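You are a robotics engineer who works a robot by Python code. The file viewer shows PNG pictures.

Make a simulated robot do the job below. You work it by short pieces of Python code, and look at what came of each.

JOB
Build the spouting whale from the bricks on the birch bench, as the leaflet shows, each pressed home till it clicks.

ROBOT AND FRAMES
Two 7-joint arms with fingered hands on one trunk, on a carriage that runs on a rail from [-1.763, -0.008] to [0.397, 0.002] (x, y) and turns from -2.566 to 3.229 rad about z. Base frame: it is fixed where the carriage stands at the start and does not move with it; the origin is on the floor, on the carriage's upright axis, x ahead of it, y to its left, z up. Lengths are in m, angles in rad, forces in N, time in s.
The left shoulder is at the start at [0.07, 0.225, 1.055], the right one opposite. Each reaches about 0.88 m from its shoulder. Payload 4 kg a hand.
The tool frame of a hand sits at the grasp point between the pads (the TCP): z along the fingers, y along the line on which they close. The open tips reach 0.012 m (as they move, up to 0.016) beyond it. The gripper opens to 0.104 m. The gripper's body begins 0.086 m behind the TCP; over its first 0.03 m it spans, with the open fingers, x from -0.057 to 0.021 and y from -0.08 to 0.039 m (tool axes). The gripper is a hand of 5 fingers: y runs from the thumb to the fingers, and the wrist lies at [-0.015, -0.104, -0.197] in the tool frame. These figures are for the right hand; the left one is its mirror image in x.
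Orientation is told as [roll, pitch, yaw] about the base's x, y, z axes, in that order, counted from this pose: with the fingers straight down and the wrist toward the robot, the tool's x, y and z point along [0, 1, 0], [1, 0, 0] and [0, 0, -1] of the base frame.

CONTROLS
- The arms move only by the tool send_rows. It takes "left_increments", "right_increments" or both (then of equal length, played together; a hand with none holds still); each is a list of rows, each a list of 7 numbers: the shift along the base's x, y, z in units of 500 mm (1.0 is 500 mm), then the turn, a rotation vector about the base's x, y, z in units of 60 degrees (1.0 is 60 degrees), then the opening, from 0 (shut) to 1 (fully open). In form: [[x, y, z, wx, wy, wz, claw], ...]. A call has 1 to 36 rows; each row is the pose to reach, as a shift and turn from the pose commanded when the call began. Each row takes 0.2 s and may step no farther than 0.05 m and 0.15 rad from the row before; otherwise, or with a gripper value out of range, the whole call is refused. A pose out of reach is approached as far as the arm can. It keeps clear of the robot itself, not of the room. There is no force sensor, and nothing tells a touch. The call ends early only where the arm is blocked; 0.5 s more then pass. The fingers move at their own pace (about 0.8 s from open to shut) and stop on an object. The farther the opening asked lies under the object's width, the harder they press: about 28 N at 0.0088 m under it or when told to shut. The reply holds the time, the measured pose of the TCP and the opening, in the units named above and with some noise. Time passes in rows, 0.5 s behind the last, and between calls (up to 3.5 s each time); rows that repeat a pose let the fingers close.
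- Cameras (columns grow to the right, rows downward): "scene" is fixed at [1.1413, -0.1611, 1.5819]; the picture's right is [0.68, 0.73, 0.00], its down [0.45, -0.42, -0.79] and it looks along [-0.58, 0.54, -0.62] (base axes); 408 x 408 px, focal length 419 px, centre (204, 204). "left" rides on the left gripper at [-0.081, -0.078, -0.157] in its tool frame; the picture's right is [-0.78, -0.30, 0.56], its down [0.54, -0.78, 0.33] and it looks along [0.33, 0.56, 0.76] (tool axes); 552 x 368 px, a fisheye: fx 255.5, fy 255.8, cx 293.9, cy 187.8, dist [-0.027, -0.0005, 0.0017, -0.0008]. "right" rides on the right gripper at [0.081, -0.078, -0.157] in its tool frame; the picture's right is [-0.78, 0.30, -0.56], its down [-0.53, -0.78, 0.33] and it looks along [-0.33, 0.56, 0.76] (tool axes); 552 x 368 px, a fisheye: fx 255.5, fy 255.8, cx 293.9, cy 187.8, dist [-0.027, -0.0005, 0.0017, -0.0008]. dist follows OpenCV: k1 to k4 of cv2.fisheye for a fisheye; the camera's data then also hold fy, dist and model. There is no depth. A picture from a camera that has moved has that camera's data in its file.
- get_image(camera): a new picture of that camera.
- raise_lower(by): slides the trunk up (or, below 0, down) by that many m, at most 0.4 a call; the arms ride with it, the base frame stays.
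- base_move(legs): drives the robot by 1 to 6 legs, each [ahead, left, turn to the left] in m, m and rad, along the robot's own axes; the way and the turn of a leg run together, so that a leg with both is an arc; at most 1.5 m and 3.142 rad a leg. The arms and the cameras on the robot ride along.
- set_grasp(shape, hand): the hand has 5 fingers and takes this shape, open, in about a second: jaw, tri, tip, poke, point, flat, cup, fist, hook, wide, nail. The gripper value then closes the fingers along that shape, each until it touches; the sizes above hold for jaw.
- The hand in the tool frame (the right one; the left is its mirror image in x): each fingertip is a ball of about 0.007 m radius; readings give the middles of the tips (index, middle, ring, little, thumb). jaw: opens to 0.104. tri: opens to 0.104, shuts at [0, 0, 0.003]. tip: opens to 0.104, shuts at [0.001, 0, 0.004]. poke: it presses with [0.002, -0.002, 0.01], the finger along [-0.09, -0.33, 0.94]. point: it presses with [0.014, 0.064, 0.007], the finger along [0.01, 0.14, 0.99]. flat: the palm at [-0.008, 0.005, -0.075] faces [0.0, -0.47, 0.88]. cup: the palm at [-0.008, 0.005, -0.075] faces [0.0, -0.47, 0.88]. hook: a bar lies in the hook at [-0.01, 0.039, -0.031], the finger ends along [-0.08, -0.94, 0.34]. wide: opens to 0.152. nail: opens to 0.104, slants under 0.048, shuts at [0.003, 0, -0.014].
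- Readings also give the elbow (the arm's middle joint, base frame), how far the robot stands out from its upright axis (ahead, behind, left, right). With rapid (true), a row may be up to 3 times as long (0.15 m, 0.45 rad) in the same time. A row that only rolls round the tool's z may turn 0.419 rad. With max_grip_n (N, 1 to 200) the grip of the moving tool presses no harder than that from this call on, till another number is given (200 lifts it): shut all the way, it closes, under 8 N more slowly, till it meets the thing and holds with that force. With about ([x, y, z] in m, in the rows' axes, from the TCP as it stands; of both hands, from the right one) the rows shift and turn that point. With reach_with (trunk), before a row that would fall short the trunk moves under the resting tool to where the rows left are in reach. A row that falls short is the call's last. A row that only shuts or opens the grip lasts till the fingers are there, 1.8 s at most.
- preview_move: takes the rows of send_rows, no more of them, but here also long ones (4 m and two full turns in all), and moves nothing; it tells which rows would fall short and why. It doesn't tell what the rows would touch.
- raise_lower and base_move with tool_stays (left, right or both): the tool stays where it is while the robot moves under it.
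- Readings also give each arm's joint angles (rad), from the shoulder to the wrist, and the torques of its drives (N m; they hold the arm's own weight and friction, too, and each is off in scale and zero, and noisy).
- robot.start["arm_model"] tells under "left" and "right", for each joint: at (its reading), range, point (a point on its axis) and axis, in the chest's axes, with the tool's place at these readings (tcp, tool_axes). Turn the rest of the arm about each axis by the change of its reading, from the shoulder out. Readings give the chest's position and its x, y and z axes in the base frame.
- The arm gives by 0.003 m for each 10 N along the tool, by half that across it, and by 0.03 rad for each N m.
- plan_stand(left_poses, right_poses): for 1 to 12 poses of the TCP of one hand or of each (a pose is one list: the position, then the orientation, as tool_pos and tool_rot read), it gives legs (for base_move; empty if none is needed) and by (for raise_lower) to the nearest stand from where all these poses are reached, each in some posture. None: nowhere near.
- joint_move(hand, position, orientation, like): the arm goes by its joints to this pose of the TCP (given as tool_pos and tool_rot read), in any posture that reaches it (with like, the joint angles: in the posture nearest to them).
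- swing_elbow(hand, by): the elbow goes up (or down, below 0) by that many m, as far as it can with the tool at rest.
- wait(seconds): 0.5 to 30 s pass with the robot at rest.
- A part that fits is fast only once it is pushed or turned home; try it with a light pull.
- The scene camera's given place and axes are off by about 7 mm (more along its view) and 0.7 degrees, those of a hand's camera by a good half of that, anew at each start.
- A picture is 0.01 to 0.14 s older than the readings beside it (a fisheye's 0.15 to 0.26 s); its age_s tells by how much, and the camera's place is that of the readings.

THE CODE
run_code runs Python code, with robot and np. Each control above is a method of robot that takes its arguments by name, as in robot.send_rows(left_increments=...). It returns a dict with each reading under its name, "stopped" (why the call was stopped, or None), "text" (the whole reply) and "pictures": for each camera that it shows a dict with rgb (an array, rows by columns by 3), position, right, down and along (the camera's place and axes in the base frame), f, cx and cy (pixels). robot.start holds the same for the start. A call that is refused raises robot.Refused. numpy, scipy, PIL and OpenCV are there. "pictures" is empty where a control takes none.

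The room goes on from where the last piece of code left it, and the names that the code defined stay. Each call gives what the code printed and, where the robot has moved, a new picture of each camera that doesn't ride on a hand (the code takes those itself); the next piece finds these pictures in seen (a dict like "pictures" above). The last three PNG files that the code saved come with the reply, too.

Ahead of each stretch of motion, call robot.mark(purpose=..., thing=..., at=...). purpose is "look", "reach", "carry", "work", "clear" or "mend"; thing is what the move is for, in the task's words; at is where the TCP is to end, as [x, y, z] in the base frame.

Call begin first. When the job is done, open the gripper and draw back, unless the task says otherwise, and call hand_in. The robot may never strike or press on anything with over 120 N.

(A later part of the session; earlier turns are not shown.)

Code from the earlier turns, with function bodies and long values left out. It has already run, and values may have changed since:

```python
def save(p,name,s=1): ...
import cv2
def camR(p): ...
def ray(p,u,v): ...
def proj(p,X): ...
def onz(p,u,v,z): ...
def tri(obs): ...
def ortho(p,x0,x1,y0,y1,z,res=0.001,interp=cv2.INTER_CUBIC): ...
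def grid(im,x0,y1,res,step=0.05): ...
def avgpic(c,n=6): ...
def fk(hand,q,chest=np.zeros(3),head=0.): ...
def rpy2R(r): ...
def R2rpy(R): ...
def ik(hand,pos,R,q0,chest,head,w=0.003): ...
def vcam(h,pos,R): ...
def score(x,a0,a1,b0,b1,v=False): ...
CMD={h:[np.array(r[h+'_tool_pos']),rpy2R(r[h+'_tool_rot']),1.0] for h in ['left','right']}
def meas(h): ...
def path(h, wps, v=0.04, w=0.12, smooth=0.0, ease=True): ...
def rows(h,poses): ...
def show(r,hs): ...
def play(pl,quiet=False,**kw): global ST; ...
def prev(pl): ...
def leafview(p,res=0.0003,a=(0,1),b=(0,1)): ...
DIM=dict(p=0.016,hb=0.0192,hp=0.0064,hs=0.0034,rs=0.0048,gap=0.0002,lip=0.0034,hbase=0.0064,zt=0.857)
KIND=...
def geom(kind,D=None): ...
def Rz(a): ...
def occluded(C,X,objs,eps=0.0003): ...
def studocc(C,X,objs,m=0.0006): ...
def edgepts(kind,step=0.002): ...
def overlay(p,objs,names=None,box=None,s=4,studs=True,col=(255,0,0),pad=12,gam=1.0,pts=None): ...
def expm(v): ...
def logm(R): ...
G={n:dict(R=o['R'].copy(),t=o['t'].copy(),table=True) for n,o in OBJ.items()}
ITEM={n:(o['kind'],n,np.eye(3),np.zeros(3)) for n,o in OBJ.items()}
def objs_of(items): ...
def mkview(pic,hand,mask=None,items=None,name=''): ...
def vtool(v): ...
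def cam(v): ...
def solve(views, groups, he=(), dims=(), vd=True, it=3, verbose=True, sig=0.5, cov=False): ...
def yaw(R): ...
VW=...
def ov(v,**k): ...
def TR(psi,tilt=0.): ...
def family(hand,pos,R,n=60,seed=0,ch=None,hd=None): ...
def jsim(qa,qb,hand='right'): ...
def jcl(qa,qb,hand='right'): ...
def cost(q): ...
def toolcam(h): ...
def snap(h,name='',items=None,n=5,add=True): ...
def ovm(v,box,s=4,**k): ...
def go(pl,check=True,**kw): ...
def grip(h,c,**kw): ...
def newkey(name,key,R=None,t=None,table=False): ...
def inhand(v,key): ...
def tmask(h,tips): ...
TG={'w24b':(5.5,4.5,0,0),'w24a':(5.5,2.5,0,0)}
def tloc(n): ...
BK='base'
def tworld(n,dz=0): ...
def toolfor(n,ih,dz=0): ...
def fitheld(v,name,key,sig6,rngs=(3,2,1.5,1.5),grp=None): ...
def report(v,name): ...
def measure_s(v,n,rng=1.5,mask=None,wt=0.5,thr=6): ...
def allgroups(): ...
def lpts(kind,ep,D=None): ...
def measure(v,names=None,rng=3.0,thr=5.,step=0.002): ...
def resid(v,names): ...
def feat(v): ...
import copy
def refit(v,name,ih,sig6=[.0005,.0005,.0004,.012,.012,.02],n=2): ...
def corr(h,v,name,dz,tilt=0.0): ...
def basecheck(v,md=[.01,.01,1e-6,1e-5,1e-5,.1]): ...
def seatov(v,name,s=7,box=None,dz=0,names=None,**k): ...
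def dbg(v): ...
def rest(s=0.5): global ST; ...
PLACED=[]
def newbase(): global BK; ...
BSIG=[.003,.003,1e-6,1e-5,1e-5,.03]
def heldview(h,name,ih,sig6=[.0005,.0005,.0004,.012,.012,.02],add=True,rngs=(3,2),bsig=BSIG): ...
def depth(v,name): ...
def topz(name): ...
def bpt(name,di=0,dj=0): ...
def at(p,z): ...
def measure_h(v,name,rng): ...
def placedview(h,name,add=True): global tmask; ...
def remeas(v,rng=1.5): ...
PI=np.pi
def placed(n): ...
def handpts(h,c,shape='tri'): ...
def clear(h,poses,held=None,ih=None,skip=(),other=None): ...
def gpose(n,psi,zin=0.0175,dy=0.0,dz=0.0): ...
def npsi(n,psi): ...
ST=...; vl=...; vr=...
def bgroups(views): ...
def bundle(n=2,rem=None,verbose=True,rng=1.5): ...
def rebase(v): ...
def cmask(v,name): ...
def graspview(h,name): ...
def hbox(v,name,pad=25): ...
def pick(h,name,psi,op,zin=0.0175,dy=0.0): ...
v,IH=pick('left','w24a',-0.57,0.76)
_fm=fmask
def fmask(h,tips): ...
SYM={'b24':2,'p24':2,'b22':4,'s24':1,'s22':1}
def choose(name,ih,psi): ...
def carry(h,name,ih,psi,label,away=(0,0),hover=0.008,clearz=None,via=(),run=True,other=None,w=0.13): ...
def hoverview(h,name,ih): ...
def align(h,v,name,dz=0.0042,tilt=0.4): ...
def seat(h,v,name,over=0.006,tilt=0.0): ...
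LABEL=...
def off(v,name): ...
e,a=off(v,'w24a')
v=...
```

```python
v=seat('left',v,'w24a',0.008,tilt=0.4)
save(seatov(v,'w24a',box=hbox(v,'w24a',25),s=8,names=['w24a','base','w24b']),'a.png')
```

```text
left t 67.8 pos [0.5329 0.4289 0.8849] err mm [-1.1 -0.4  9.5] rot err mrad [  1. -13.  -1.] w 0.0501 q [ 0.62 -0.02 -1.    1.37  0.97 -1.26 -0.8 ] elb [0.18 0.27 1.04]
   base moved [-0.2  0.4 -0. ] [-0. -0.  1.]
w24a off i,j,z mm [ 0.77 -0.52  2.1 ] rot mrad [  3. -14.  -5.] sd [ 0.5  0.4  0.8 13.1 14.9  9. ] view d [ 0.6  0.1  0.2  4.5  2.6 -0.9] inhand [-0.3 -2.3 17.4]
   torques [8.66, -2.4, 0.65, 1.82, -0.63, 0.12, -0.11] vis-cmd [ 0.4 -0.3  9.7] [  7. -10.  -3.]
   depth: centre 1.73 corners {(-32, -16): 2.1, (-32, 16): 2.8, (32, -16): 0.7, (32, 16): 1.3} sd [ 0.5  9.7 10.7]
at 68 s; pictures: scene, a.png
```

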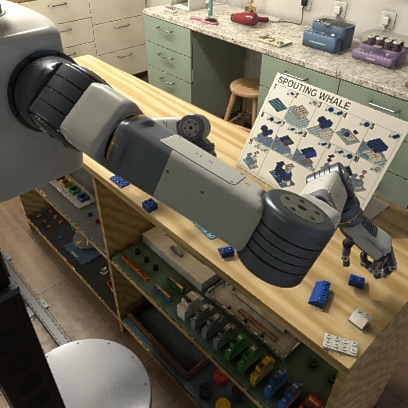

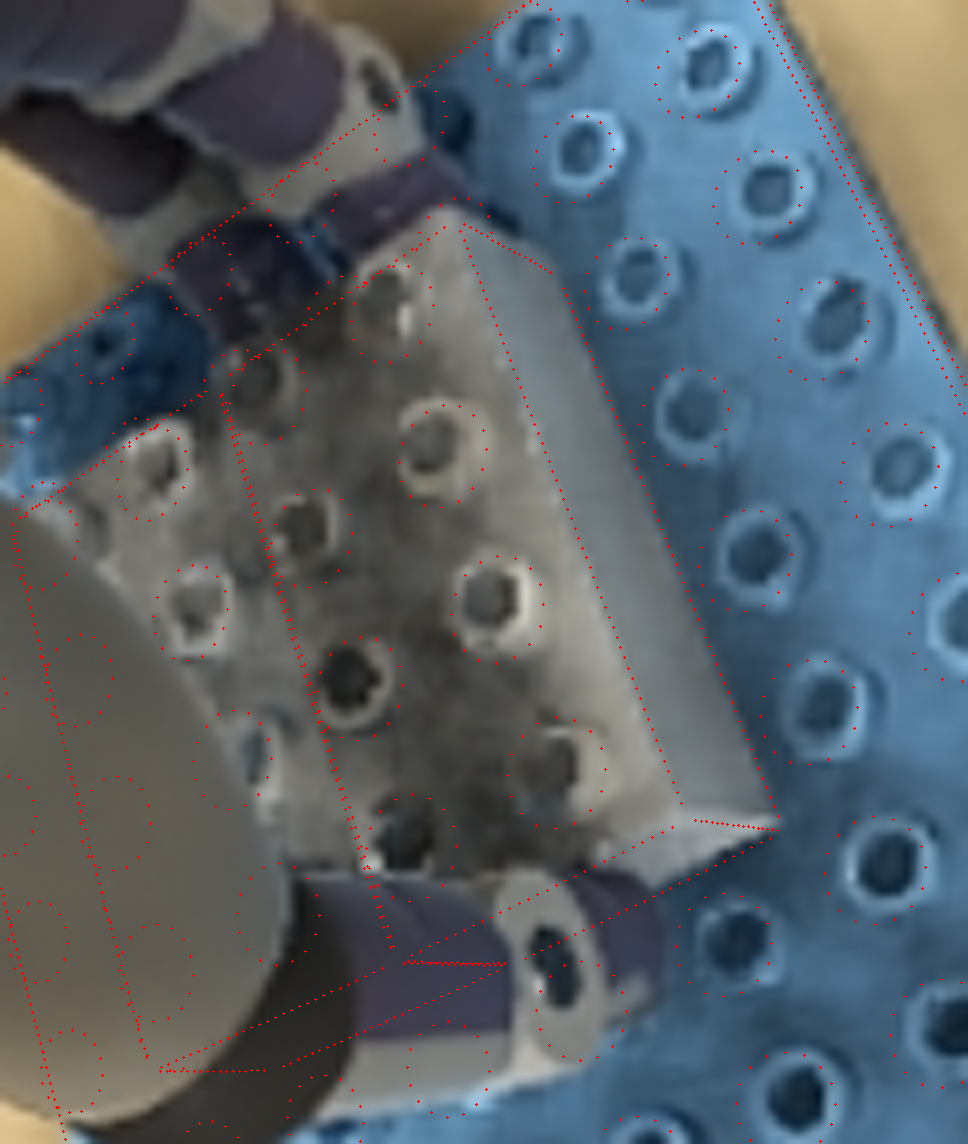

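```python
def relw(name,ih): return (np.ptp((geom(ITEM[name][0])[0]@ih[1].T)[:,1])+0.011)/0.107
def unload(h,op):
    c=CMD[h]; pm=meas(h)[0]; z0=pm[2]+0.0005; out=[]
    if z0-c[0][2]>0.006: out.append((at(c[0],(z0+c[0][2])/2),c[1],0))
    return out+[(at(c[0],z0),c[1],0),(at(c[0],z0),c[1],op)]
def toppress(h,name,v,di=0,dj=0,over=0.017,psi=None,held=True,zoff=0.0,view=True):
    c=CMD[h]; Rp=c[1] if psi is None else TR(psi); q=bpt(name,di,dj); zc=topz(name)+0.011+zoff
    robot.mark(purpose="work",thing=LABEL[name],at=list(at(q,zc)))
    if held:
        op=relw(name,inhand(v,v['key'])); pl=unload(h,op); z0=pl[-1][0][2]; zu=max(zc+0.007,z0+0.008)
        pl+=[(at(c[0],(z0+zu)/2),c[1],op),(at(c[0],zu),c[1],op)]
        sv=CMD[h];CMD[h]=list(pl[-1]); pl+=path(h,[(at(q,zu),Rp,0.0)],w=0.14)[:]; CMD[h]=sv
        pl+=[(at(q,zu),Rp,0.0)]
    else:
        zu=zc+0.004; pl=[(at(c[0],zc-0.004),c[1],0),(at(c[0],zu),c[1],0)]
        sv=CMD[h];CMD[h]=list(pl[-1]); pl+=path(h,[(at(q,zu),Rp,0.0)],w=0.14); CMD[h]=sv
    pl+=[(at(q,zc+d),Rp,0) for d in [0.001]+list(np.linspace(-0.004,-over,max(2,int(np.ceil(over/0.006))+0)))]
    play({h:pl},quiet=True); rest(); show(ST,[h]); print('   tips',np.round(np.array(ST[h+'_fingertips'])[[0,1,4]]*1000).tolist(),'force ~%.0f N'%((meas(h)[0][2]-CMD[h][0][2])/0.0003))
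    u=placedview(h,name); dbg(u); return u
v=toppress('left','w24a',v)
save(seatov(v,'w24a',box=hbox(v,'w24a',25),s=8,names=['w24a','base','w24b']),'a.png')
```

```text
left t 74.2 pos [0.5325 0.4296 0.8984] err mm [ 1.  -0.2 15.3] rot err mrad [ 12. -22.   1.] w 0.0 q [ 0.63 -0.01 -0.99  1.41  0.97 -1.28 -0.78] elb [0.17 0.27 1.05]
   tips [[-7.0, -1.0, 4.0], [10.0, 3.0, 1.0], [0.0, 2.0, 0.0]] force ~51 N
   base moved [-0.9  0.2 -0. ] [-0. -0.  1.]
w24a off i,j,z mm [ 0.76 -0.61 -0.44] rot mrad [ 3. -9. -1.] sd [ 0.5  0.5  1.1 18.3 14.8  9.3] view d [ 0.3  0.3  0.2  2.4  3.  -1.8] inhand [-0.8 -1.5 33.2]
   depth: centre 1.59 corners {(-32, -16): 0.7, (-32, 16): 2.8, (32, -16): 0.4, (32, 16): 2.5} sd [ 0.5 11.2 10.7]
   torques [4.21, -1.12, -2.23, -0.54, -0.67, -0.48, 0.0] vis-cmd [ 0.7 -0.3 15.2] [ 15. -19.  -1.]
at 74 s; pictures: scene, a.png
```

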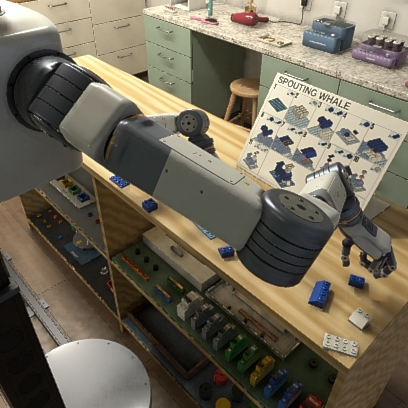

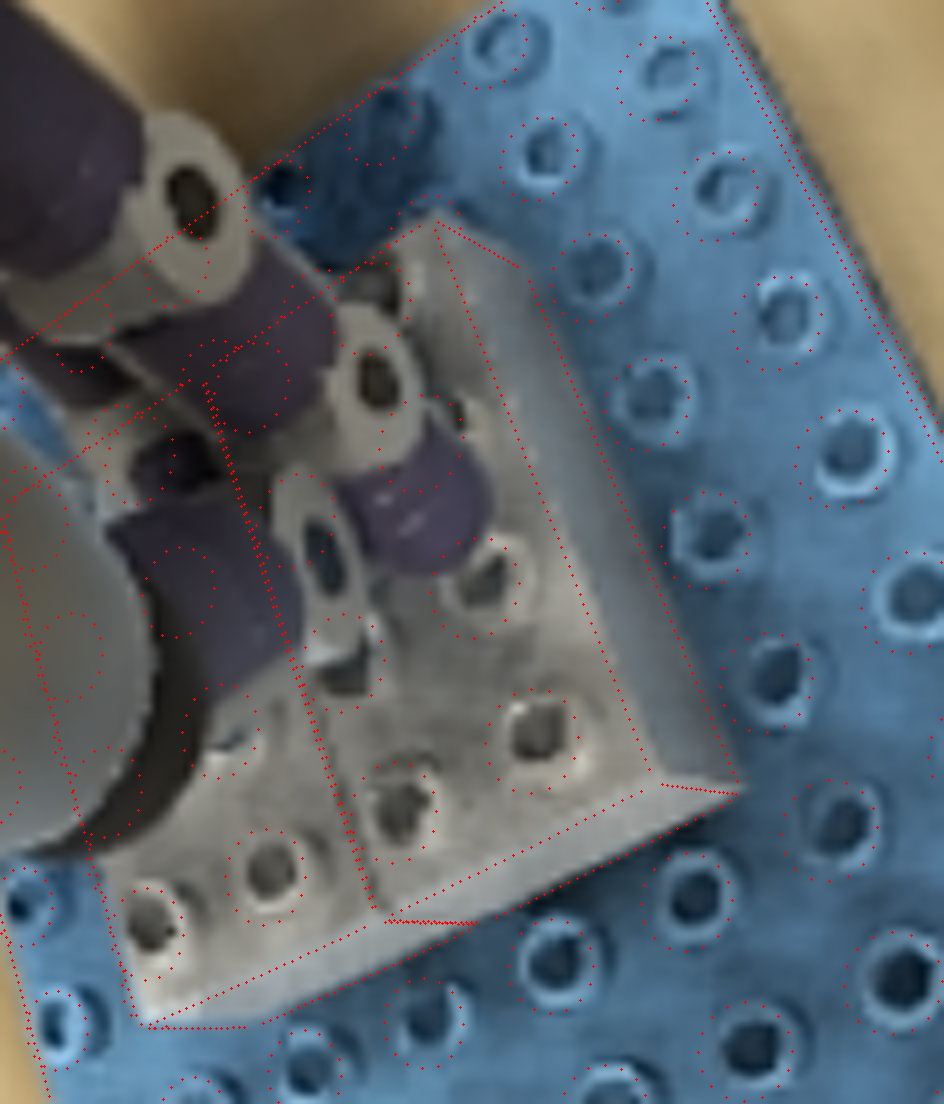

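```python
def freefit(v,name,sig=[.003,.003,.003,.05,.05,.05],bs=True,rngs=(2,1.5,1.5)):
    sv=(v['items'].copy(),v.get('key'),v['d'].copy(),copy.deepcopy(G[v['bk']]),v.get('full')); Rl,tl=tloc(name); B=G[v['bk']]
    G['tmp']=dict(R=B['R']@Rl,t=B['t']+B['R']@tl,table=False); G['tmp'].update(R0=G['tmp']['R'].copy(),t0=G['tmp']['t'].copy())
    v['items'][name]=(ITEM[name][0],'tmp',np.eye(3),np.zeros(3))
    for r in rngs:
        remeas(v,r); s=solve([v],{'tmp':sig,v['bk']:BSIG,**({v['key']:'full'} if v.get('held')!=name and v.get('key') else {})},verbose=False)['tmp']
    B=G[v['bk']]; e=B['R'].T@(G['tmp']['t']-B['t'])-tl; a=B['R'].T@logm(G['tmp']['R']@(B['R']@Rl).T)
    print('  ',name,'off',np.round(e*1000,2),'rot',np.round(a*1000),'sd',np.round(s*1000,1))
    v['items']=sv[0];v['d']=sv[2];G[v['bk']]=sv[3]; return e,a
for n in ['w24a','w24b']:
    freefit(v,n); freefit(v,n,[.003,.003,1e-5,1e-4,1e-4,.05])
remeas(v);resid(v,['base','w24a','w24b'])
im=v['pic']['rgb'];save(np.hstack([cv2.resize((255*(im[190:290,225:325]/255.)**0.7).astype(np.uint8),None,fx=7,fy=7,interpolation=cv2.INTER_CUBIC),ov(v,box=[225,190,325,290],s=7,gam=0.7,pts=np.vstack([m['m'] for m in v['meas']]))]),'a.png')
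```

```text
w24a off [ 0.86 -1.06 -0.24] rot [-7. -8.  0.] sd [ 1.   0.8  1.2 19.3 20.  10.7]
   w24a off [ 0.57 -1.07  0.  ] rot [-0. -0.  3.] sd [0.3 0.2 0.  0.1 0.1 7.7]
   w24b off [ 0.61 -0.53 -0.25] rot [12.  4. -4.] sd [ 1.   1.7  2.1 21.2 22.7 17.1]
   w24b off [ 0.66 -0.78  0.  ] rot [ 0.  0. -4.] sd [ 0.3  0.4  0.   0.1  0.1 16.7]
l74.2 w24b [-32.  16.   0.] [-32.  16.  19.] 7 res(up+) 0.83 sd 0.20 px/mm up 0.00
l74.2 w24b [-32.  16.  19.] [-32. -16.  19.] 11 res(up+) 0.99 sd 0.24 px/mm up 0.33
l74.2 w24b [-32. -16.  19.] [-32. -16.   0.] 7 res(up+) 0.11 sd 0.99 px/mm up 0.00
l74.2 w24b [-32.  16.  19.] [32. 16. 19.] 4 res(up+) -0.60 sd 0.03 px/mm up 0.75
l74.2 w24b [-32. -16.  19.] [ 32. -16.  19.] 8 res(up+) -0.13 sd 0.08 px/mm up 0.68
l74.2 base [-80.  64.   6.] [-80. -64.   6.] 36 res(up+) 0.15 sd 0.13 px/mm up 0.13
l74.2 base [80. 64.  6.] [ 80. -64.   6.] 17 res(up+) 0.39 sd 0.31 px/mm up 0.64
l74.2 base [-80. -64.   0.] [ 80. -64.   0.] 77 res(up+) 0.22 sd 0.20 px/mm up 0.25
l74.2 base [-80.  64.   6.] [80. 64.  6.] 20 res(up+) -0.05 sd 0.08 px/mm up 0.70
l74.2 w24a [-32.  16.   0.] [-32.  16.  19.] 9 res(up+) 0.38 sd 0.47 px/mm up 0.01
l74.2 w24a [-32.  16.  19.] [-32. -16.  19.] 16 res(up+) 0.77 sd 0.40 px/mm up 0.35
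l74.2 w24a [-32. -16.  19.] [-32. -16.   0.] 10 res(up+) 0.27 sd 0.19 px/mm up 0.01
l74.2 w24a [32. 16. 19.] [ 32. -16.  19.] 4 res(up+) 0.14 sd 0.11 px/mm up 0.67
l74.2 w24a [ 32. -16.  19.] [ 32. -16.   0.] 10 res(up+) 0.14 sd 0.16 px/mm up 0.01
l74.2 w24a [-32.  16.  19.] [32. 16. 19.] 10 res(up+) -0.30 sd 0.06 px/mm up 0.67
l74.2 w24a [-32. -16.  19.] [ 32. -16.  19.] 39 res(up+) -0.24 sd 0.36 px/mm up 0.51
at 74 s; pictures: a.png
```

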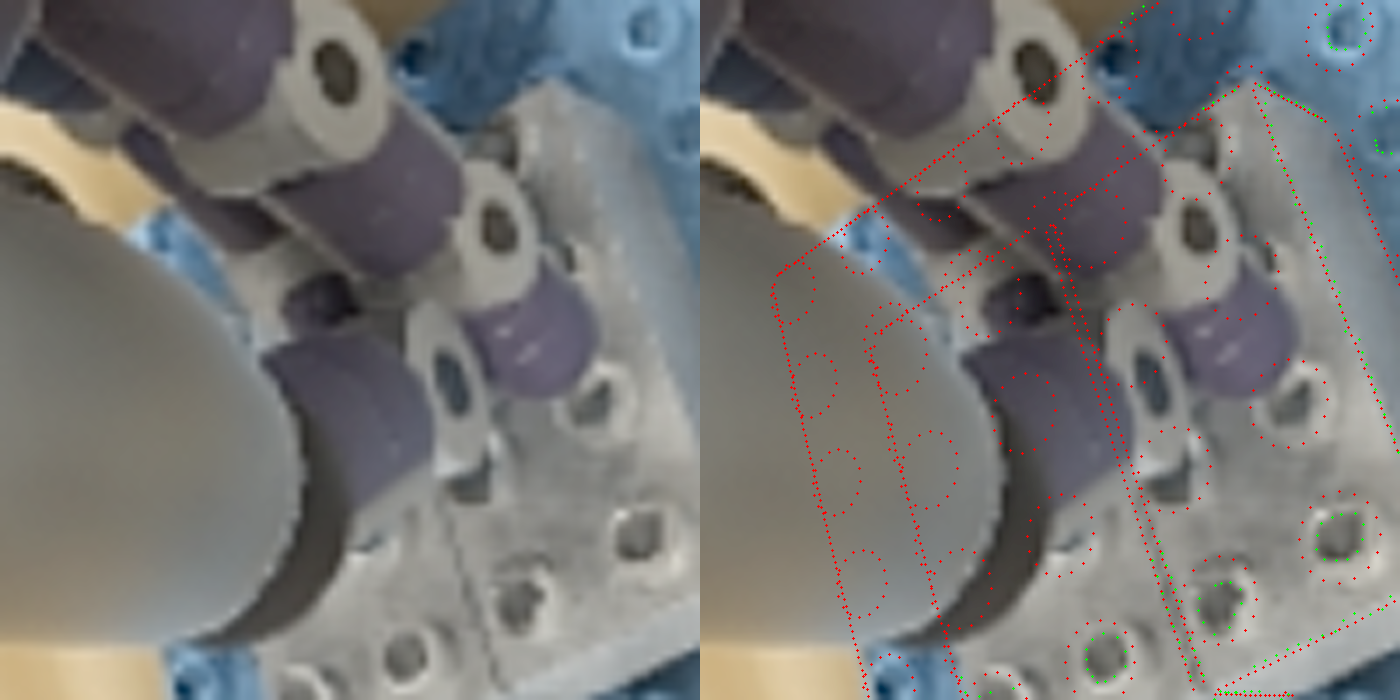

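```python
_occ=occluded
def occluded(C,X,objs,eps=0.0003):
    if eps<0 and eps>-0.001: X=X+[0,0,0.0007]
    return _occ(C,X,objs,eps)
for u in VW[-8:]:
    if u['name'][0]=='l' or u['name'] in('r51.9','r54.0'):
        u.setdefault('bk',u['items']['base'][1]); print(u['name'])
        for n in ['w24b']+(['w24a'] if u is v else []):
            freefit(u,n,[.003,.003,1e-5,1e-4,1e-4,.05]); freefit(u,n)
remeas(v);b=hbox(v,'base',5);print(b)
p=cam(v);ob=objs_of(v['items'])
for m in v['meas']:
    if m['name']=='base' and m['ep'][0,0]<0:
        o=ob['base'];x=lpts('base',m['ep'])[0];uv=proj(p,x@o['R'].T+o['t']);r=((m['m']-uv)*m['n']).sum(1)
        for j in np.unique(m['ep'][:,1]).astype(int):
            k=m['ep'][:,1]==j; d=np.linalg.lstsq(m['n'][k],r[k],rcond=None)[0]; print((j//8,j%8),np.round(d,2),end=';')
save(ov(v,box=[240,150,440,368],s=6,gam=0.8),'a.png')
```

```text
r54.0
   w24b off [ 0.22 -0.13  0.18] rot [-0. -0. -1.] sd [0.1 0.1 0.  0.1 0.1 5.7]
   w24b off [ 0.4   0.11 -0.29] rot [ 1. -9. -4.] sd [ 0.5  0.5  1.  11.4 14.3  8.2]
l59.2
   w24b off [1.7  0.9  0.18] rot [ 0. -0. -4.] sd [ 2.1  1.2  0.   0.1  0.1 39.2]
   w24b off [0.55 1.08 1.43] rot [21. -6. -6.] sd [ 2.6  1.2  1.8 39.9 48.1 40.3]
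l61.9
   w24b off [-0.21  0.81 -0.  ] rot [ 0. -0. -1.] sd [0.8 0.2 0.  0.1 0.1 9.9]
   w24b off [ 0.67  0.86 -0.29] rot [40. -2.  4.] sd [ 2.5  0.3  1.4 30.6 13.9 10.8]
l64.8
   w24b off [-0.18  0.04  0.  ] rot [-0.  0.  0.] sd [ 0.3  0.8  0.   0.1  0.1 30.7]
   w24b off [-0.18  0.09 -0.02] rot [0. 3. 1.] sd [ 1.6  1.8  2.2 43.8 38.7 37.6]
l66.2
   w24b off [0.15 0.13 0.  ] rot [  0.  -0. -18.] sd [ 0.4  0.8  0.   0.1  0.1 33.7]
   w24b off [0.11 0.   0.18] rot [  9. -12. -15.] sd [ 1.6  1.8  2.2 43.6 39.8 38.1]
l67.8
   w24b off [ 0.49 -0.74 -0.  ] rot [  0.  -0. -12.] sd [ 0.3  0.9  0.   0.1  0.1 30.6]
   w24b off [ 0.55 -0.65 -0.09] rot [ 7. -4. -8.] sd [ 1.7  1.8  2.2 43.1 38.  37.2]
l74.2
   w24b off [ 0.81 -0.53 -0.  ] rot [ 0. -0.  6.] sd [ 0.2  0.4  0.   0.1  0.1 12.7]
   w24b off [ 0.82 -0.43 -0.2 ] rot [14. -3. -5.] sd [ 0.8  1.7  2.1 21.  15.2 16.9]
   w24a off [ 0.62 -1.04 -0.  ] rot [ 0. -0.  2.] sd [0.2 0.2 0.  0.1 0.1 6.3]
   w24a off [ 0.98 -0.79 -0.55] rot [ -1. -12.  -0.] sd [ 0.8  0.5  1.1 15.2 16.6 10.3]
[229, 156, 417, 368]
(np.int64(0), np.int64(0)) [ 1.3  -0.29];(np.int64(0), np.int64(1)) [ 1.29 -0.05];(np.int64(0), np.int64(2)) [ 0.85 -0.21];(np.int64(0), np.int64(3)) [0.8  0.03];(np.int64(0), np.int64(4)) [ 0.69 -0.01];(np.int64(0), np.int64(5)) [ 0.41 -0.06];(np.int64(1), np.int64(0)) [ 1.45 -0.27];(np.int64(1), np.int64(1)) [ 1.21 -0.31];(np.int64(1), np.int64(2)) [ 1.18 -0.21];(np.int64(1), np.int64(3)) [ 0.89 -0.29];(np.int64(1), np.int64(4)) [ 0.58 -0.16];(np.int64(1), np.int64(5)) [ 0.47 -0.12];(np.int64(1), np.int64(6)) [ 0.19 -0.19];(np.int64(1), np.int64(7)) [ 0.1  -0.16];(np.int64(2), np.int64(1)) [ 1.18 -0.38];(np.int64(2), np.int64(2)) [ 0.89 -0.3 ];(np.int64(2), np.int64(3)) [ 0.91 -0.5 ];(np.int64(2), np.int64(4)) [ 0.83 -0.17];(np.int64(2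), np.int64(5)) [ 0.3  -0.29];(np.int64(2), np.int64(6)) [ 0.27 -0.36];(np.int64(2), np.int64(7)) [ 0.1  -0.31];(np.int64(3), np.int64(0)) [ 1.15 -0.39];(np.int64(3), np.int64(2)) [ 1.19 -0.46];(np.int64(3), np.int64(3)) [ 0.81 -0.32];(np.int64(3), np.int64(4)) [ 0.73 -0.13];(np.int64(3), np.int64(5)) [ 0.58 -0.41];(np.int64(3), np.int64(6)) [ 0.16 -0.26];(np.int64(3), np.int64(7)) [-0.06 -0.45];(np.int64(4), np.int64(1)) [ 1.39 -0.5 ];(np.int64(4), np.int64(7)) [-0.43 -0.77];(np.int64(5), np.int64(0)) [ 1.09 -0.74];(np.int64(5), np.int64(1)) [ 0.85 -0.65];(np.int64(6), np.int64(0)) [ 1.1  -0.81];(np.int64(7), np.int64(0)) [ 0.6  -0.95];(np.int64(7), np.int64(1)) [ 1.03 -1.29];(np.int64(8), np.int64(0)) [ 1.03 -1.12];(np.int64(8), np.int64(1)) [ 1.   -0.89];(np.int64(9), np.int64(0)) [ 0.69 -0.77];
at 74 s; pictures: a.png
```

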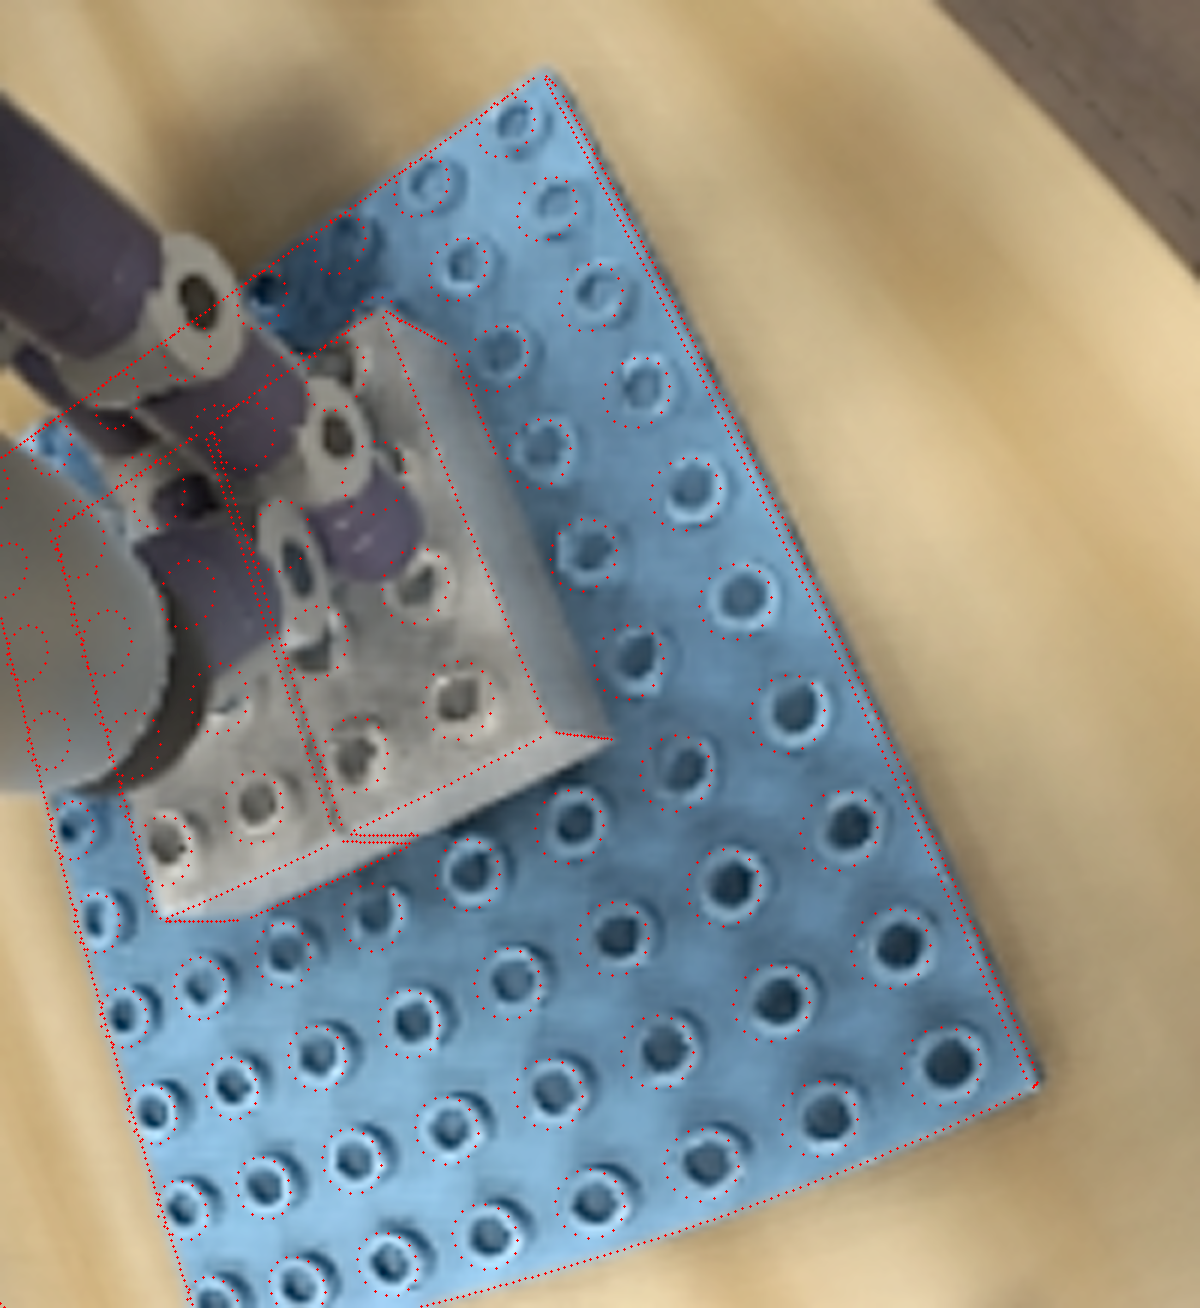

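```python
BS6=[.003,.003,.001,.01,.01,.03]
def fit6(v,name):
    key=v['key'];bk=v['bk']; v['items'][name]=(ITEM[name][0],bk,*tloc(name))
    for rng,sg in ((2.5,2),(2,1),(1.5,.5),(1.5,.5)):
        remeas(v,rng); solve([v],{bk:BS6},sig=sg,verbose=False)
    print('base',np.round((G[bk]['t']-G[bk]['t0'])*1000,2),np.round(logm(G[bk]['R']@G[bk]['R0'].T)*1000,1),'d',np.round(v['d']*1000,1))
    v['items'][name]=(ITEM[name][0],key,np.eye(3),np.zeros(3)); Rw,tw=tworld(name); G[key].update(R=Rw,t=tw,R0=Rw,t0=tw)
    for i in range(2): remeas(v); v['sd']=solve([v],{key:[.003,.003,.003,.05,.05,.05]},verbose=False)[key]
    report(v,name);depth(v,name)
fit6(v,'w24a')
save(seatov(v,'w24a',box=[240,150,440,368],s=6,gam=0.8,names=['w24a','w24b','base']),'a.png')
```

```text
base [-0.16 -0.07 -1.11] [ -0.7 -10.8  -1.3] d [ 0.9  0.2 -1.   1.2  0.1 -0.8]
w24a off i,j,z mm [ 0.78 -0.5  -0.54] rot mrad [ 4. -1.  2.] sd [ 0.3  0.3  0.8 13.9 11.1  6.9] view d [ 1.   0.1 -0.9  1.8  0.4 -0.5] inhand [-0.8 -1.5 33.1]
   depth: centre 1.40 corners {(-32, -16): 0.6, (-32, 16): 2.4, (32, -16): 0.4, (32, 16): 2.2} sd [ 0.5 11.  10.4]
at 74 s; pictures: a.png
```

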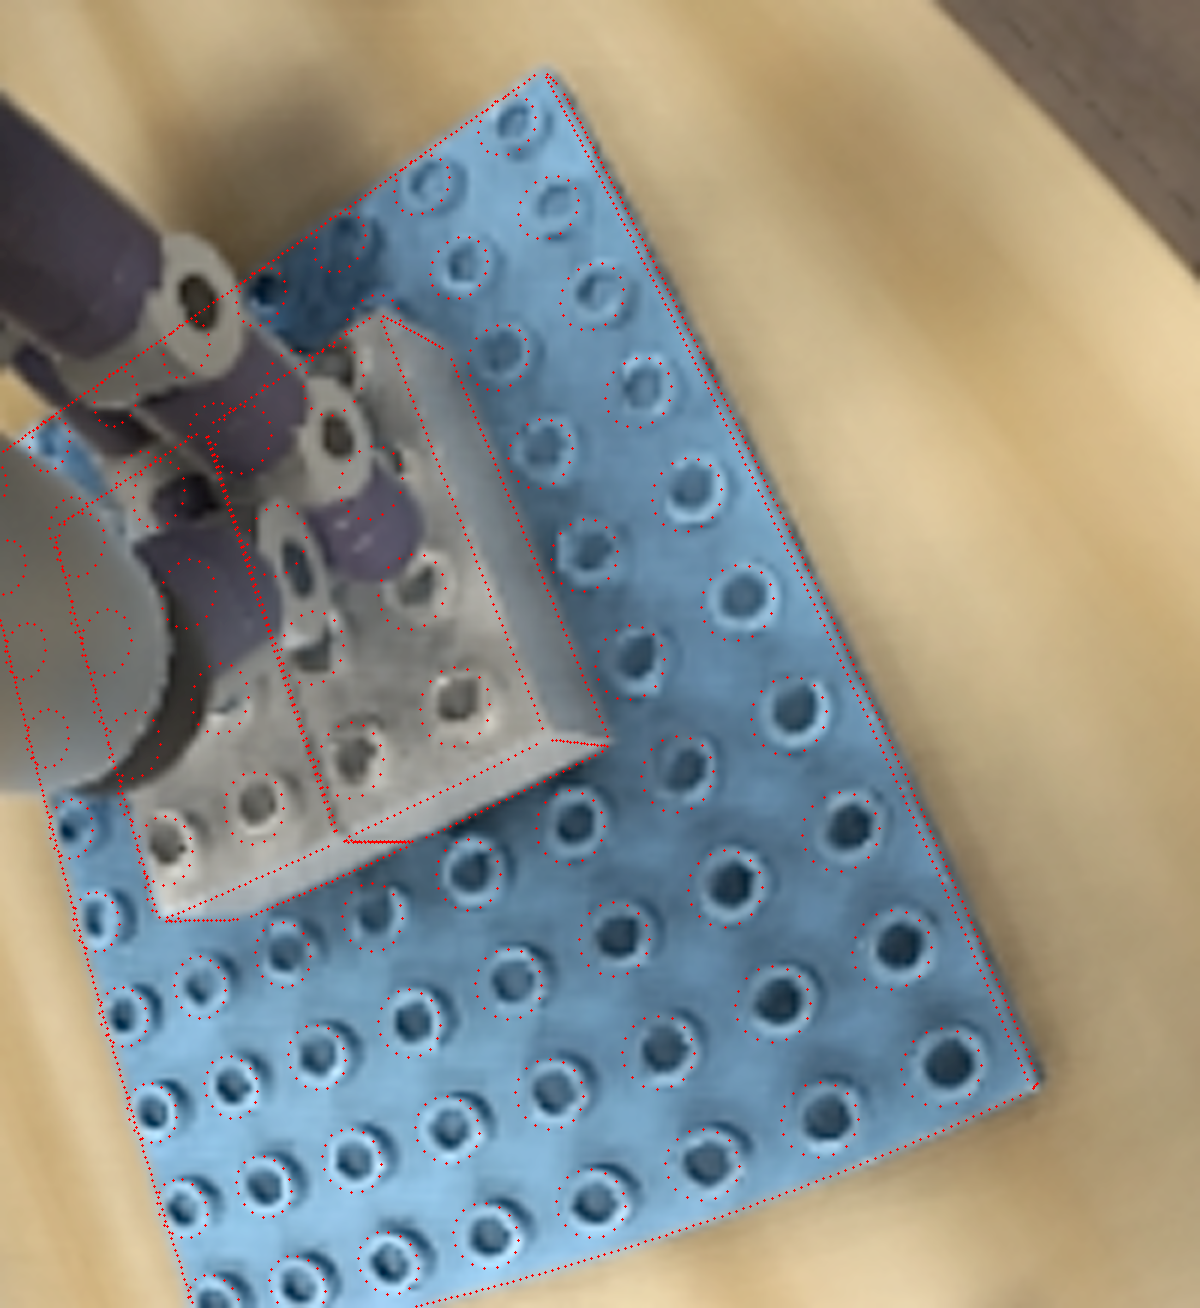

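```python
def _m(v,names=None,rng=3.0,thr=5.,step=0.002):
    p=cam(v); objs=objs_of(v['items']); F=feat(v); C=p['position']; out=[m for m in v['meas'] if names is not None and m['name'] not in names]
    for n in (objs if names is None else names):
        o=objs[n]; uvc=proj(p,o['t'])
        if not(-90<uvc[0]<640 and -90<uvc[1]<460) or (o['t']-C)@p['along']<0.02: continue
        near={k:q for k,q in objs.items() if np.linalg.norm(q['t'][:2]-o['t'][:2])<0.16}
        ep=edgepts(o['kind'],step); x,dx=lpts(o['kind'],ep); X=x@o['R'].T+o['t']; dX=dx@o['R'].T; dX/=np.linalg.norm(dX,axis=1)[:,None]
        uv=proj(p,X); tg=proj(p,X+dX*1e-4)-uv; ln=np.linalg.norm(tg,axis=1); tg/=ln[:,None]; nr=np.c_[-tg[:,1],tg[:,0]]
        V,E,PL,st=geom(o['kind']); cl=(C-o['t'])@o['R']; front=PL[:,:3]@cl>PL[:,3]
        on=np.abs(x@PL[:,:3].T-PL[:,3])<1e-6; nf=(on&front).sum(1)
        vis=(nf>0)&~occluded(C,X,{k:q for k,q in near.items() if k!=n},eps=-0.0003)
        ok=vis&~studocc(C,X,near)&(ln*1e4>0.25*255/np.linalg.norm(X-C,axis=1))
        ui=np.clip(np.round(uv).astype(int),0,[551,367]); ok&=(v['mask'][ui[:,1],ui[:,0]]>0)&(uv[:,0]>3)&(uv[:,0]<548)&(uv[:,1]>3)&(uv[:,1]<364)
        dd=uv[:,None]-uv[None]; dn=np.abs((dd*nr[:,None]).sum(2)); close=(dn<2.6)&(np.abs((dd*tg[:,None]).sum(2))<1.8)&(ep[:,3][:,None]!=ep[:,3][None])&vis[None]
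        ok&=~(close.any(1)&(nf==2))
        if np.linalg.norm(o['t']-C)<0.4: ok&=~(close&(dn>0.35)).any(1)
        idx=np.where(ok)[0]
        if len(idx)==0: continue
        ss=np.arange(-rng-1,rng+1.01,0.25); tt=np.arange(-1.5,1.6,0.75)
        Q=(uv[idx,None,None]+ss[None,:,None,None]*nr[idx,None,None]+tt[None,None,:,None]*tg[idx,None,None]).astype(np.float32)
        pr=cv2.remap(F,Q[...,0].reshape(len(idx),-1),Q[...,1].reshape(len(idx),-1),cv2.INTER_CUBIC).reshape(len(idx),len(ss),len(tt),2).mean(2)
        gr=np.linalg.norm(pr[:,6:]-pr[:,:-6],axis=2)/1.5; sc=ss[3:-3]
        pk=(gr[:,1:-1]>=gr[:,:-2])&(gr[:,1:-1]>gr[:,2:]); val=gr[:,1:-1]*pk*np.exp(-0.5*(sc[1:-1]/(0.8*rng))**2)
        k=val.argmax(1)+1; r_=np.arange(len(idx)); a,b,c=gr[r_,k-1],gr[r_,k],gr[r_,k+1]
        off=sc[k]+0.25*0.5*(a-c)/np.minimum(a-2*b+c,-1e-6)
        th=thr if n=='base' or np.linalg.norm(o['t']-C)>0.27 else 2.5
        good=(val.max(1)>0)&(b>th); idx=idx[good]
        if len(idx): out.append(dict(name=n,ep=ep[idx],n=nr[idx],m=uv[idx]+nr[idx]*off[good,None],w=np.minimum(b[good]/20,1)**0.75*np.minimum(ln[idx]*1e4*step/2.5,1)**.5*np.where(nf[idx]==2,0.7,1)))
    v['meas']=out
def holeres(v,n='base'):
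    p=cam(v);o=objs_of(v['items'])[n];out=[]
    for m in v['meas']:
        if m['name']==n and m['ep'][0,0]<0:
            uv=proj(p,lpts(o['kind'],m['ep'])[0]@o['R'].T+o['t']);r=((m['m']-uv)*m['n']).sum(1)
            for j in np.unique(m['ep'][:,1]): k=m['ep'][:,1]==j; out.append(np.linalg.lstsq(m['n'][k],r[k],rcond=None)[0])
    out=np.array(out).reshape(-1,2); return '%d holes mean %s rms %.2f'%(len(out),np.round(out.mean(0),2),np.sqrt((out**2).sum(1).mean())) if len(out) else 'no holes'
G[BK].update(R=Rz(yaw(G[BK]['R'])));G[BK]['t'][2]=DIM['zt']
BS6=BSIG;fit6(v,'w24a');print(holeres(v));freefit(v,'w24b')
save(seatov(v,'w24a',box=[240,150,440,368],s=6,gam=0.8,names=['w24a','w24b','base']),'a.png')
```

```text
base [-0.49 -1.47 -0.  ] [ 0.  -0.   0.4] d [ 0.9  0.1 -0.8  0.7  0.4 -0. ]
w24a off i,j,z mm [ 0.67  0.66 -1.09] rot mrad [ 5. -4.  0.] sd [ 1.1  0.8  1.4 23.6 21.9 10.8] view d [ 0.9  0.1 -0.8  0.5  0.5  0. ] inhand [-0.9 -1.6 32.8]
   depth: centre 0.96 corners {(-32, -16): 0.8, (-32, 16): 1.3, (32, -16): 0.6, (32, 16): 1.1} sd [ 0.5  9.6 10.1]
42 holes mean [0.09 0.14] rms 0.29
   w24b off [ 0.27 -0.46  0.75] rot [20. -5.  3.] sd [ 0.7  1.6  2.  21.5 13.2 14.1]
at 74 s; pictures: a.png
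```

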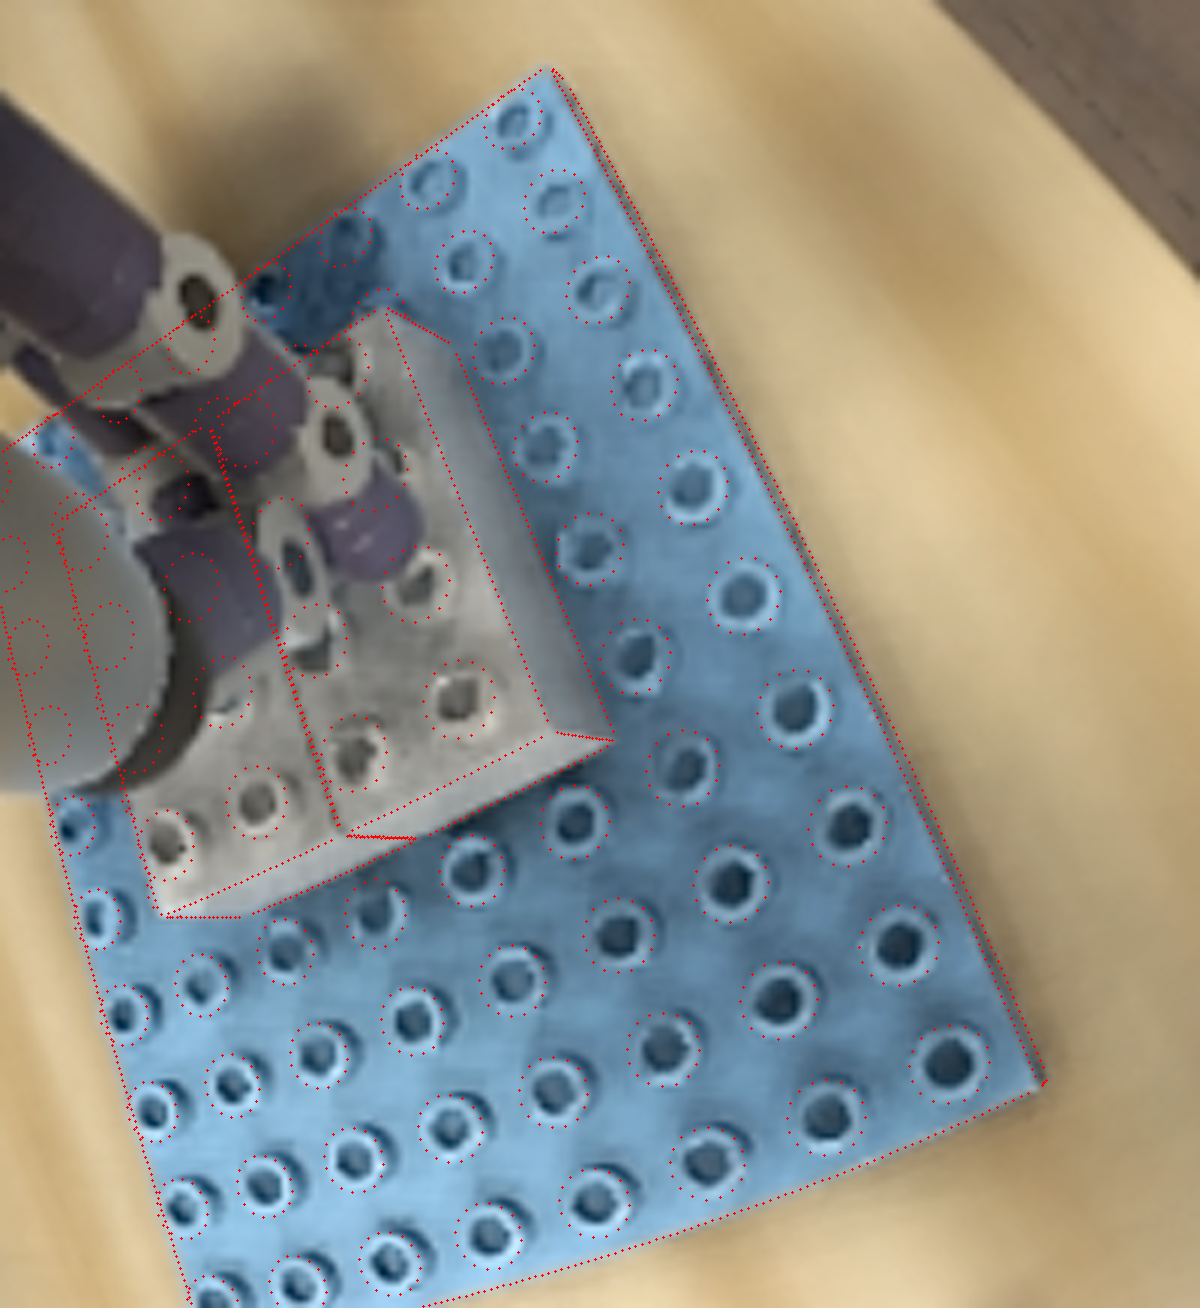

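```python
def topall(): return max(tworld(n)[1][2]+DIM[KIND[ITEM[n][0]][2]]+DIM['hs'] for n in PLACED)
def leave(h,name,psi,op,zin=0.0175,dy=0.0,dz=0.035,up=None,via=(),start=None):
    # from a press to the hover over the next brick
    c=CMD[h]; pm=meas(h)[0]; pl=[]
    if start is None:
        if pm[2]-c[0][2]>0.008: pl.append((at(c[0],(pm[2]+c[0][2])/2+0.002),c[1],c[2]))
        pl.append((at(c[0],pm[2]+0.005),c[1],c[2]))
    else: pl=list(start)
    p,R=gpose(name,npsi(name,psi),zin,dy,dz); s=pl[-1] if pl else c; zu=max(s[0][2]+0.015,topall()+0.03) if up is None else up
    sv=CMD[h];CMD[h]=list(s)
    pl+=path(h,[(at(s[0],zu),s[1],s[2],0.03)]+[(np.array(x[0]),TR(x[1]),op) for x in via]+[(at(p+0.15*(s[0]-p),max(zu,p[2]+0.008)),R,op),(p,R,op,0.03)],smooth=0.8,w=0.14,v=0.045); CMD[h]=sv
    return pl+[pl[-1]]
def lookview(h,names,add=True):
    newbase(); v=snap(h,add=add); v['sig']=(0.0012,0.002); v['bk']=BK
    for rng in (4,3,2):
        measure(v,rng=rng); solve([v],{BK:BSIG} if rng<4 else {},sig=rng/2,verbose=False)
    sv={n:copy.deepcopy(G[n]) for n in names}
    for n in names: G[n].update(R0=G[n]['R'].copy(),t0=G[n]['t'].copy())
    for rng in (2,1.5,1.5):
        remeas(v,rng); solve([v],{BK:BSIG,**{n:[.002,.002,1e-6,1e-5,1e-5,.05] for n in names}},sig=max(.5,rng/2),verbose=False)
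    d=G[BK]['t']-G[BK]['t0']
    print('view d',np.round(v['d']*1000,1),'base moved',np.round(d[:2]*1000,1),round(yaw(G[BK]['R']@G[BK]['R0'].T)*1000),{n:(np.round((G[n]['t']-sv[n]['t'])[:2]*1000,1).tolist(),round(yaw(G[n]['R']@sv[n]['R'].T)*1000)) for n in names})
    rebase(v); return v
def nextbrick(h,name,psi,op,other=None,**k):
    pl=leave(h,name,psi,op,**k); c=CMD[h]; CMD[h]=list(pl[1]); cl=clear(h,pl[2:],other=other); CMD[h]=c
    if min(cl.values())<0.0005: print('not run'); return None
    robot.mark(purpose="reach",thing=LABEL[name],at=list(gpose(name,npsi(name,psi))[0]))
    oh='left' if h=='right' else 'right'
    if not go({h:pl,**({oh:other} if other else {})},quiet=True): return None
    rest(); show(ST,[h]); return lookview(h,[name])
placed('w24a')
v=nextbrick('left','b24a',1.36,0.78)
if v:
    for n in ['w24a','w24b']: freefit(v,n,[.0002,.0002,.003,.05,.05,.003])
    save(v['pic'],'k.png',2);save(ov(v,names=['w24a','w24b'],s=10),'a.png')
```

```text
left 16 rows, clearance mm: [('w24a', np.float64(5.3), 0), ('w24b', np.float64(6.5), 0), ('b24a', np.float64(21.7), 14), ('base', np.float64(24.5), 0)] other 209
left t 78.6 pos [0.2162 0.5169 0.9144] err mm [-0.5  0.   2.8] rot err mrad [ 2. -5.  2.] w 0.0841 q [ 0.25  0.43 -0.46  1.93  0.32 -1.31  0.34] elb [0.02 0.15 1.01]
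view d [-0.4  1.1 -0.3 -0.2 -1.4 -1.4] base moved [ 0.3 -0.8] -3 {'b24a': ([0.3, -0.2], 0)}
   w24a off [-0.02  0.03  0.  ] rot [0. 0. 0.] sd [ 0.2  0.2  3.  50.  50.   3. ]
   w24b off [-0.02  0.01 -0.  ] rot [2. 1. 0.] sd [ 0.2  0.2  3.  49.4 50.   3. ]
at 79 s; pictures: scene, k.png, a.png
```

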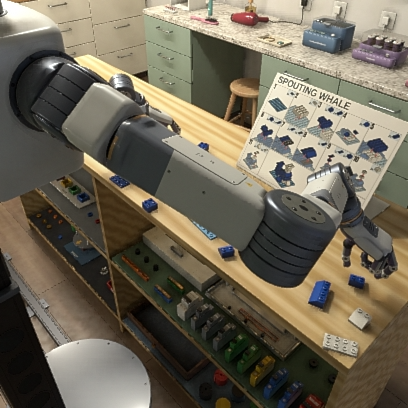

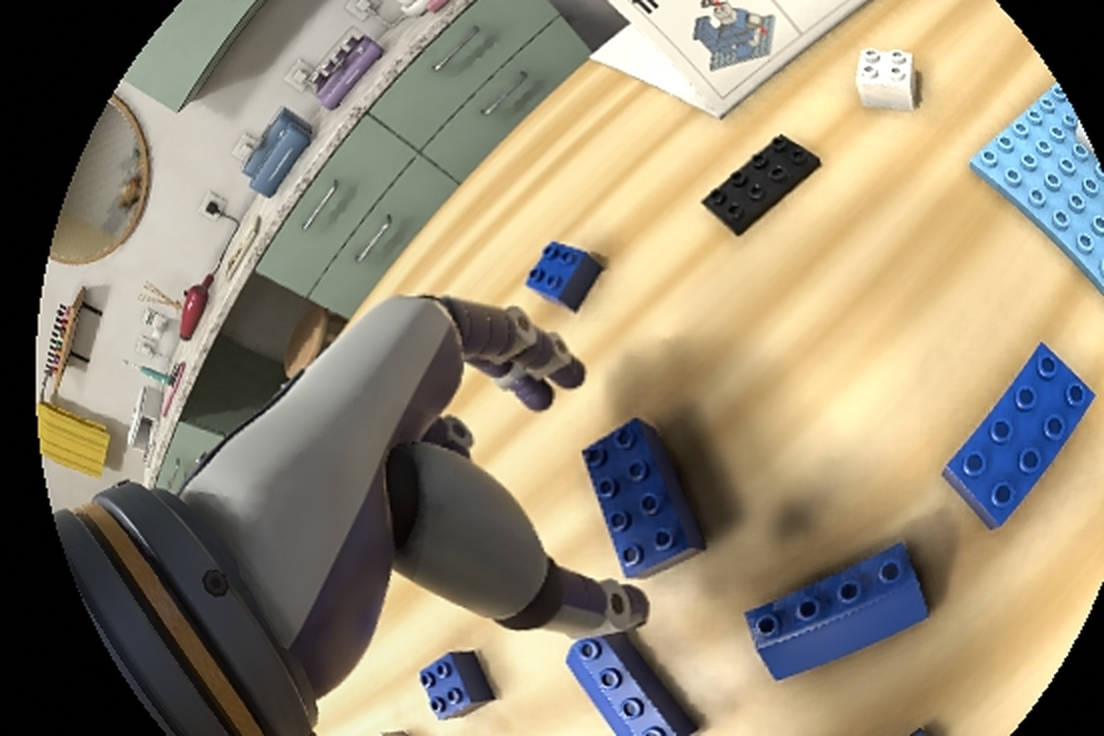

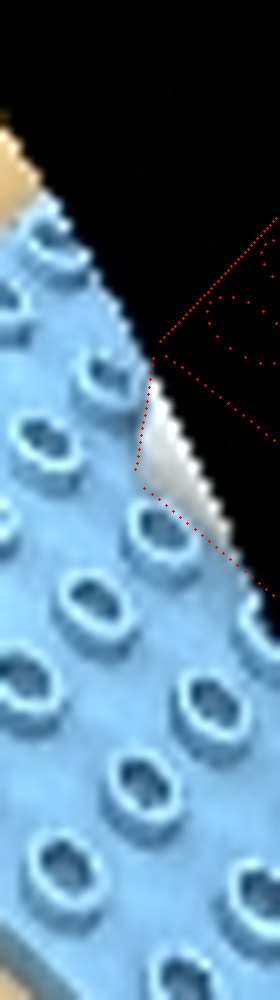

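```python
v,IH=pick('left','b24a',1.36,0.76)
if v:
    rebase(v)
    v=carry('left','b24a',IH,1.43,LABEL['b24a'],away=(-0.004,0),clearz=0.04)
    if v:
        print(holeres(v))
        for n in ['w24a','w24b']: freefit(v,n,[.0002,.0002,.003,.05,.05,.003]);freefit(v,n)
        save(ovm(v,hbox(v,'base',5),s=5,gam=0.7),'a.png')
```

```text
left 5 rows, clearance mm: [('table', np.float64(5.5), 3), ('b24a', np.float64(6.4), 2), ('s24b', np.float64(23.7), 2), ('s24a', np.float64(26.9), 2)] other 460
left t 81.3 pos [0.2186 0.516  0.8756] err mm [ 1.5 -0.7 -1. ] rot err mrad [-1. -1.  0.] w 0.0525 q [ 0.21  0.41 -0.49  1.85  0.28 -1.21  0.33] elb [0.03 0.14 1.02]
b24a moved [-0.   1.4 -0. ] [ 1.  1. -5.] inhand [ 0.8 -0.7 16.9] view d [-0.4  1.3  0.3 -1.   0.  -0. ] tips [[-10.0, 36.0, 4.0], [10.0, 36.0, 5.0], [0.0, -36.0, 3.0]]
left 13 rows, clearance mm: [('base', np.float64(3.6), 11), ('w24b', np.float64(4.4), 10), ('w24a', np.float64(4.4), 10), ('table', np.float64(7.9), 0)] other 204
left t 84.7 pos [0.4853 0.4502 0.8883] err mm [ 2.5 -0.8 -2.1] rot err mrad [1. 8. 5.] w 0.0509 q [ 0.4  -0.02 -1.07  1.68 -0.17 -1.51  0.92] elb [0.18 0.21 1.01]
b24a off i,j,z mm [-2.99  0.15  7.15] rot mrad [-2.  9.  8.] sd [ 0.3  0.4  0.4 10.6 10.3 11.5] view d [-0.6  0.9  0.8 -3.   0.5  0.2] inhand [ 0.5 -0.8 16.9]
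   torques [10.87, -7.35, 2.64, 7.31, -0.56, 0.45, 0.09] vis-cmd [ 1.1  0.4 -0.8] [-1.  8.  5.]
27 holes mean [0.06 0.04] rms 0.24
   w24a off [-0.04  0.04 -0.66] rot [-4.  7. -1.] sd [0.2 0.2 0.4 8.9 7.9 2.5]
   w24a off [-0.03  0.44 -0.78] rot [12.  3. -1.] sd [ 0.3  0.2  0.5  6.3 10.5  4. ]
   w24b off [ 0.01  0.01 -0.43] rot [ 0. -1.  1.] sd [0.1 0.2 0.3 9.5 7.4 2.8]
   w24b off [-0.13  0.15 -0.72] rot [-2.  7. 11.] sd [ 0.2  0.5  0.6 11.9  9.   6.1]
at 85 s; pictures: scene, a.png
```

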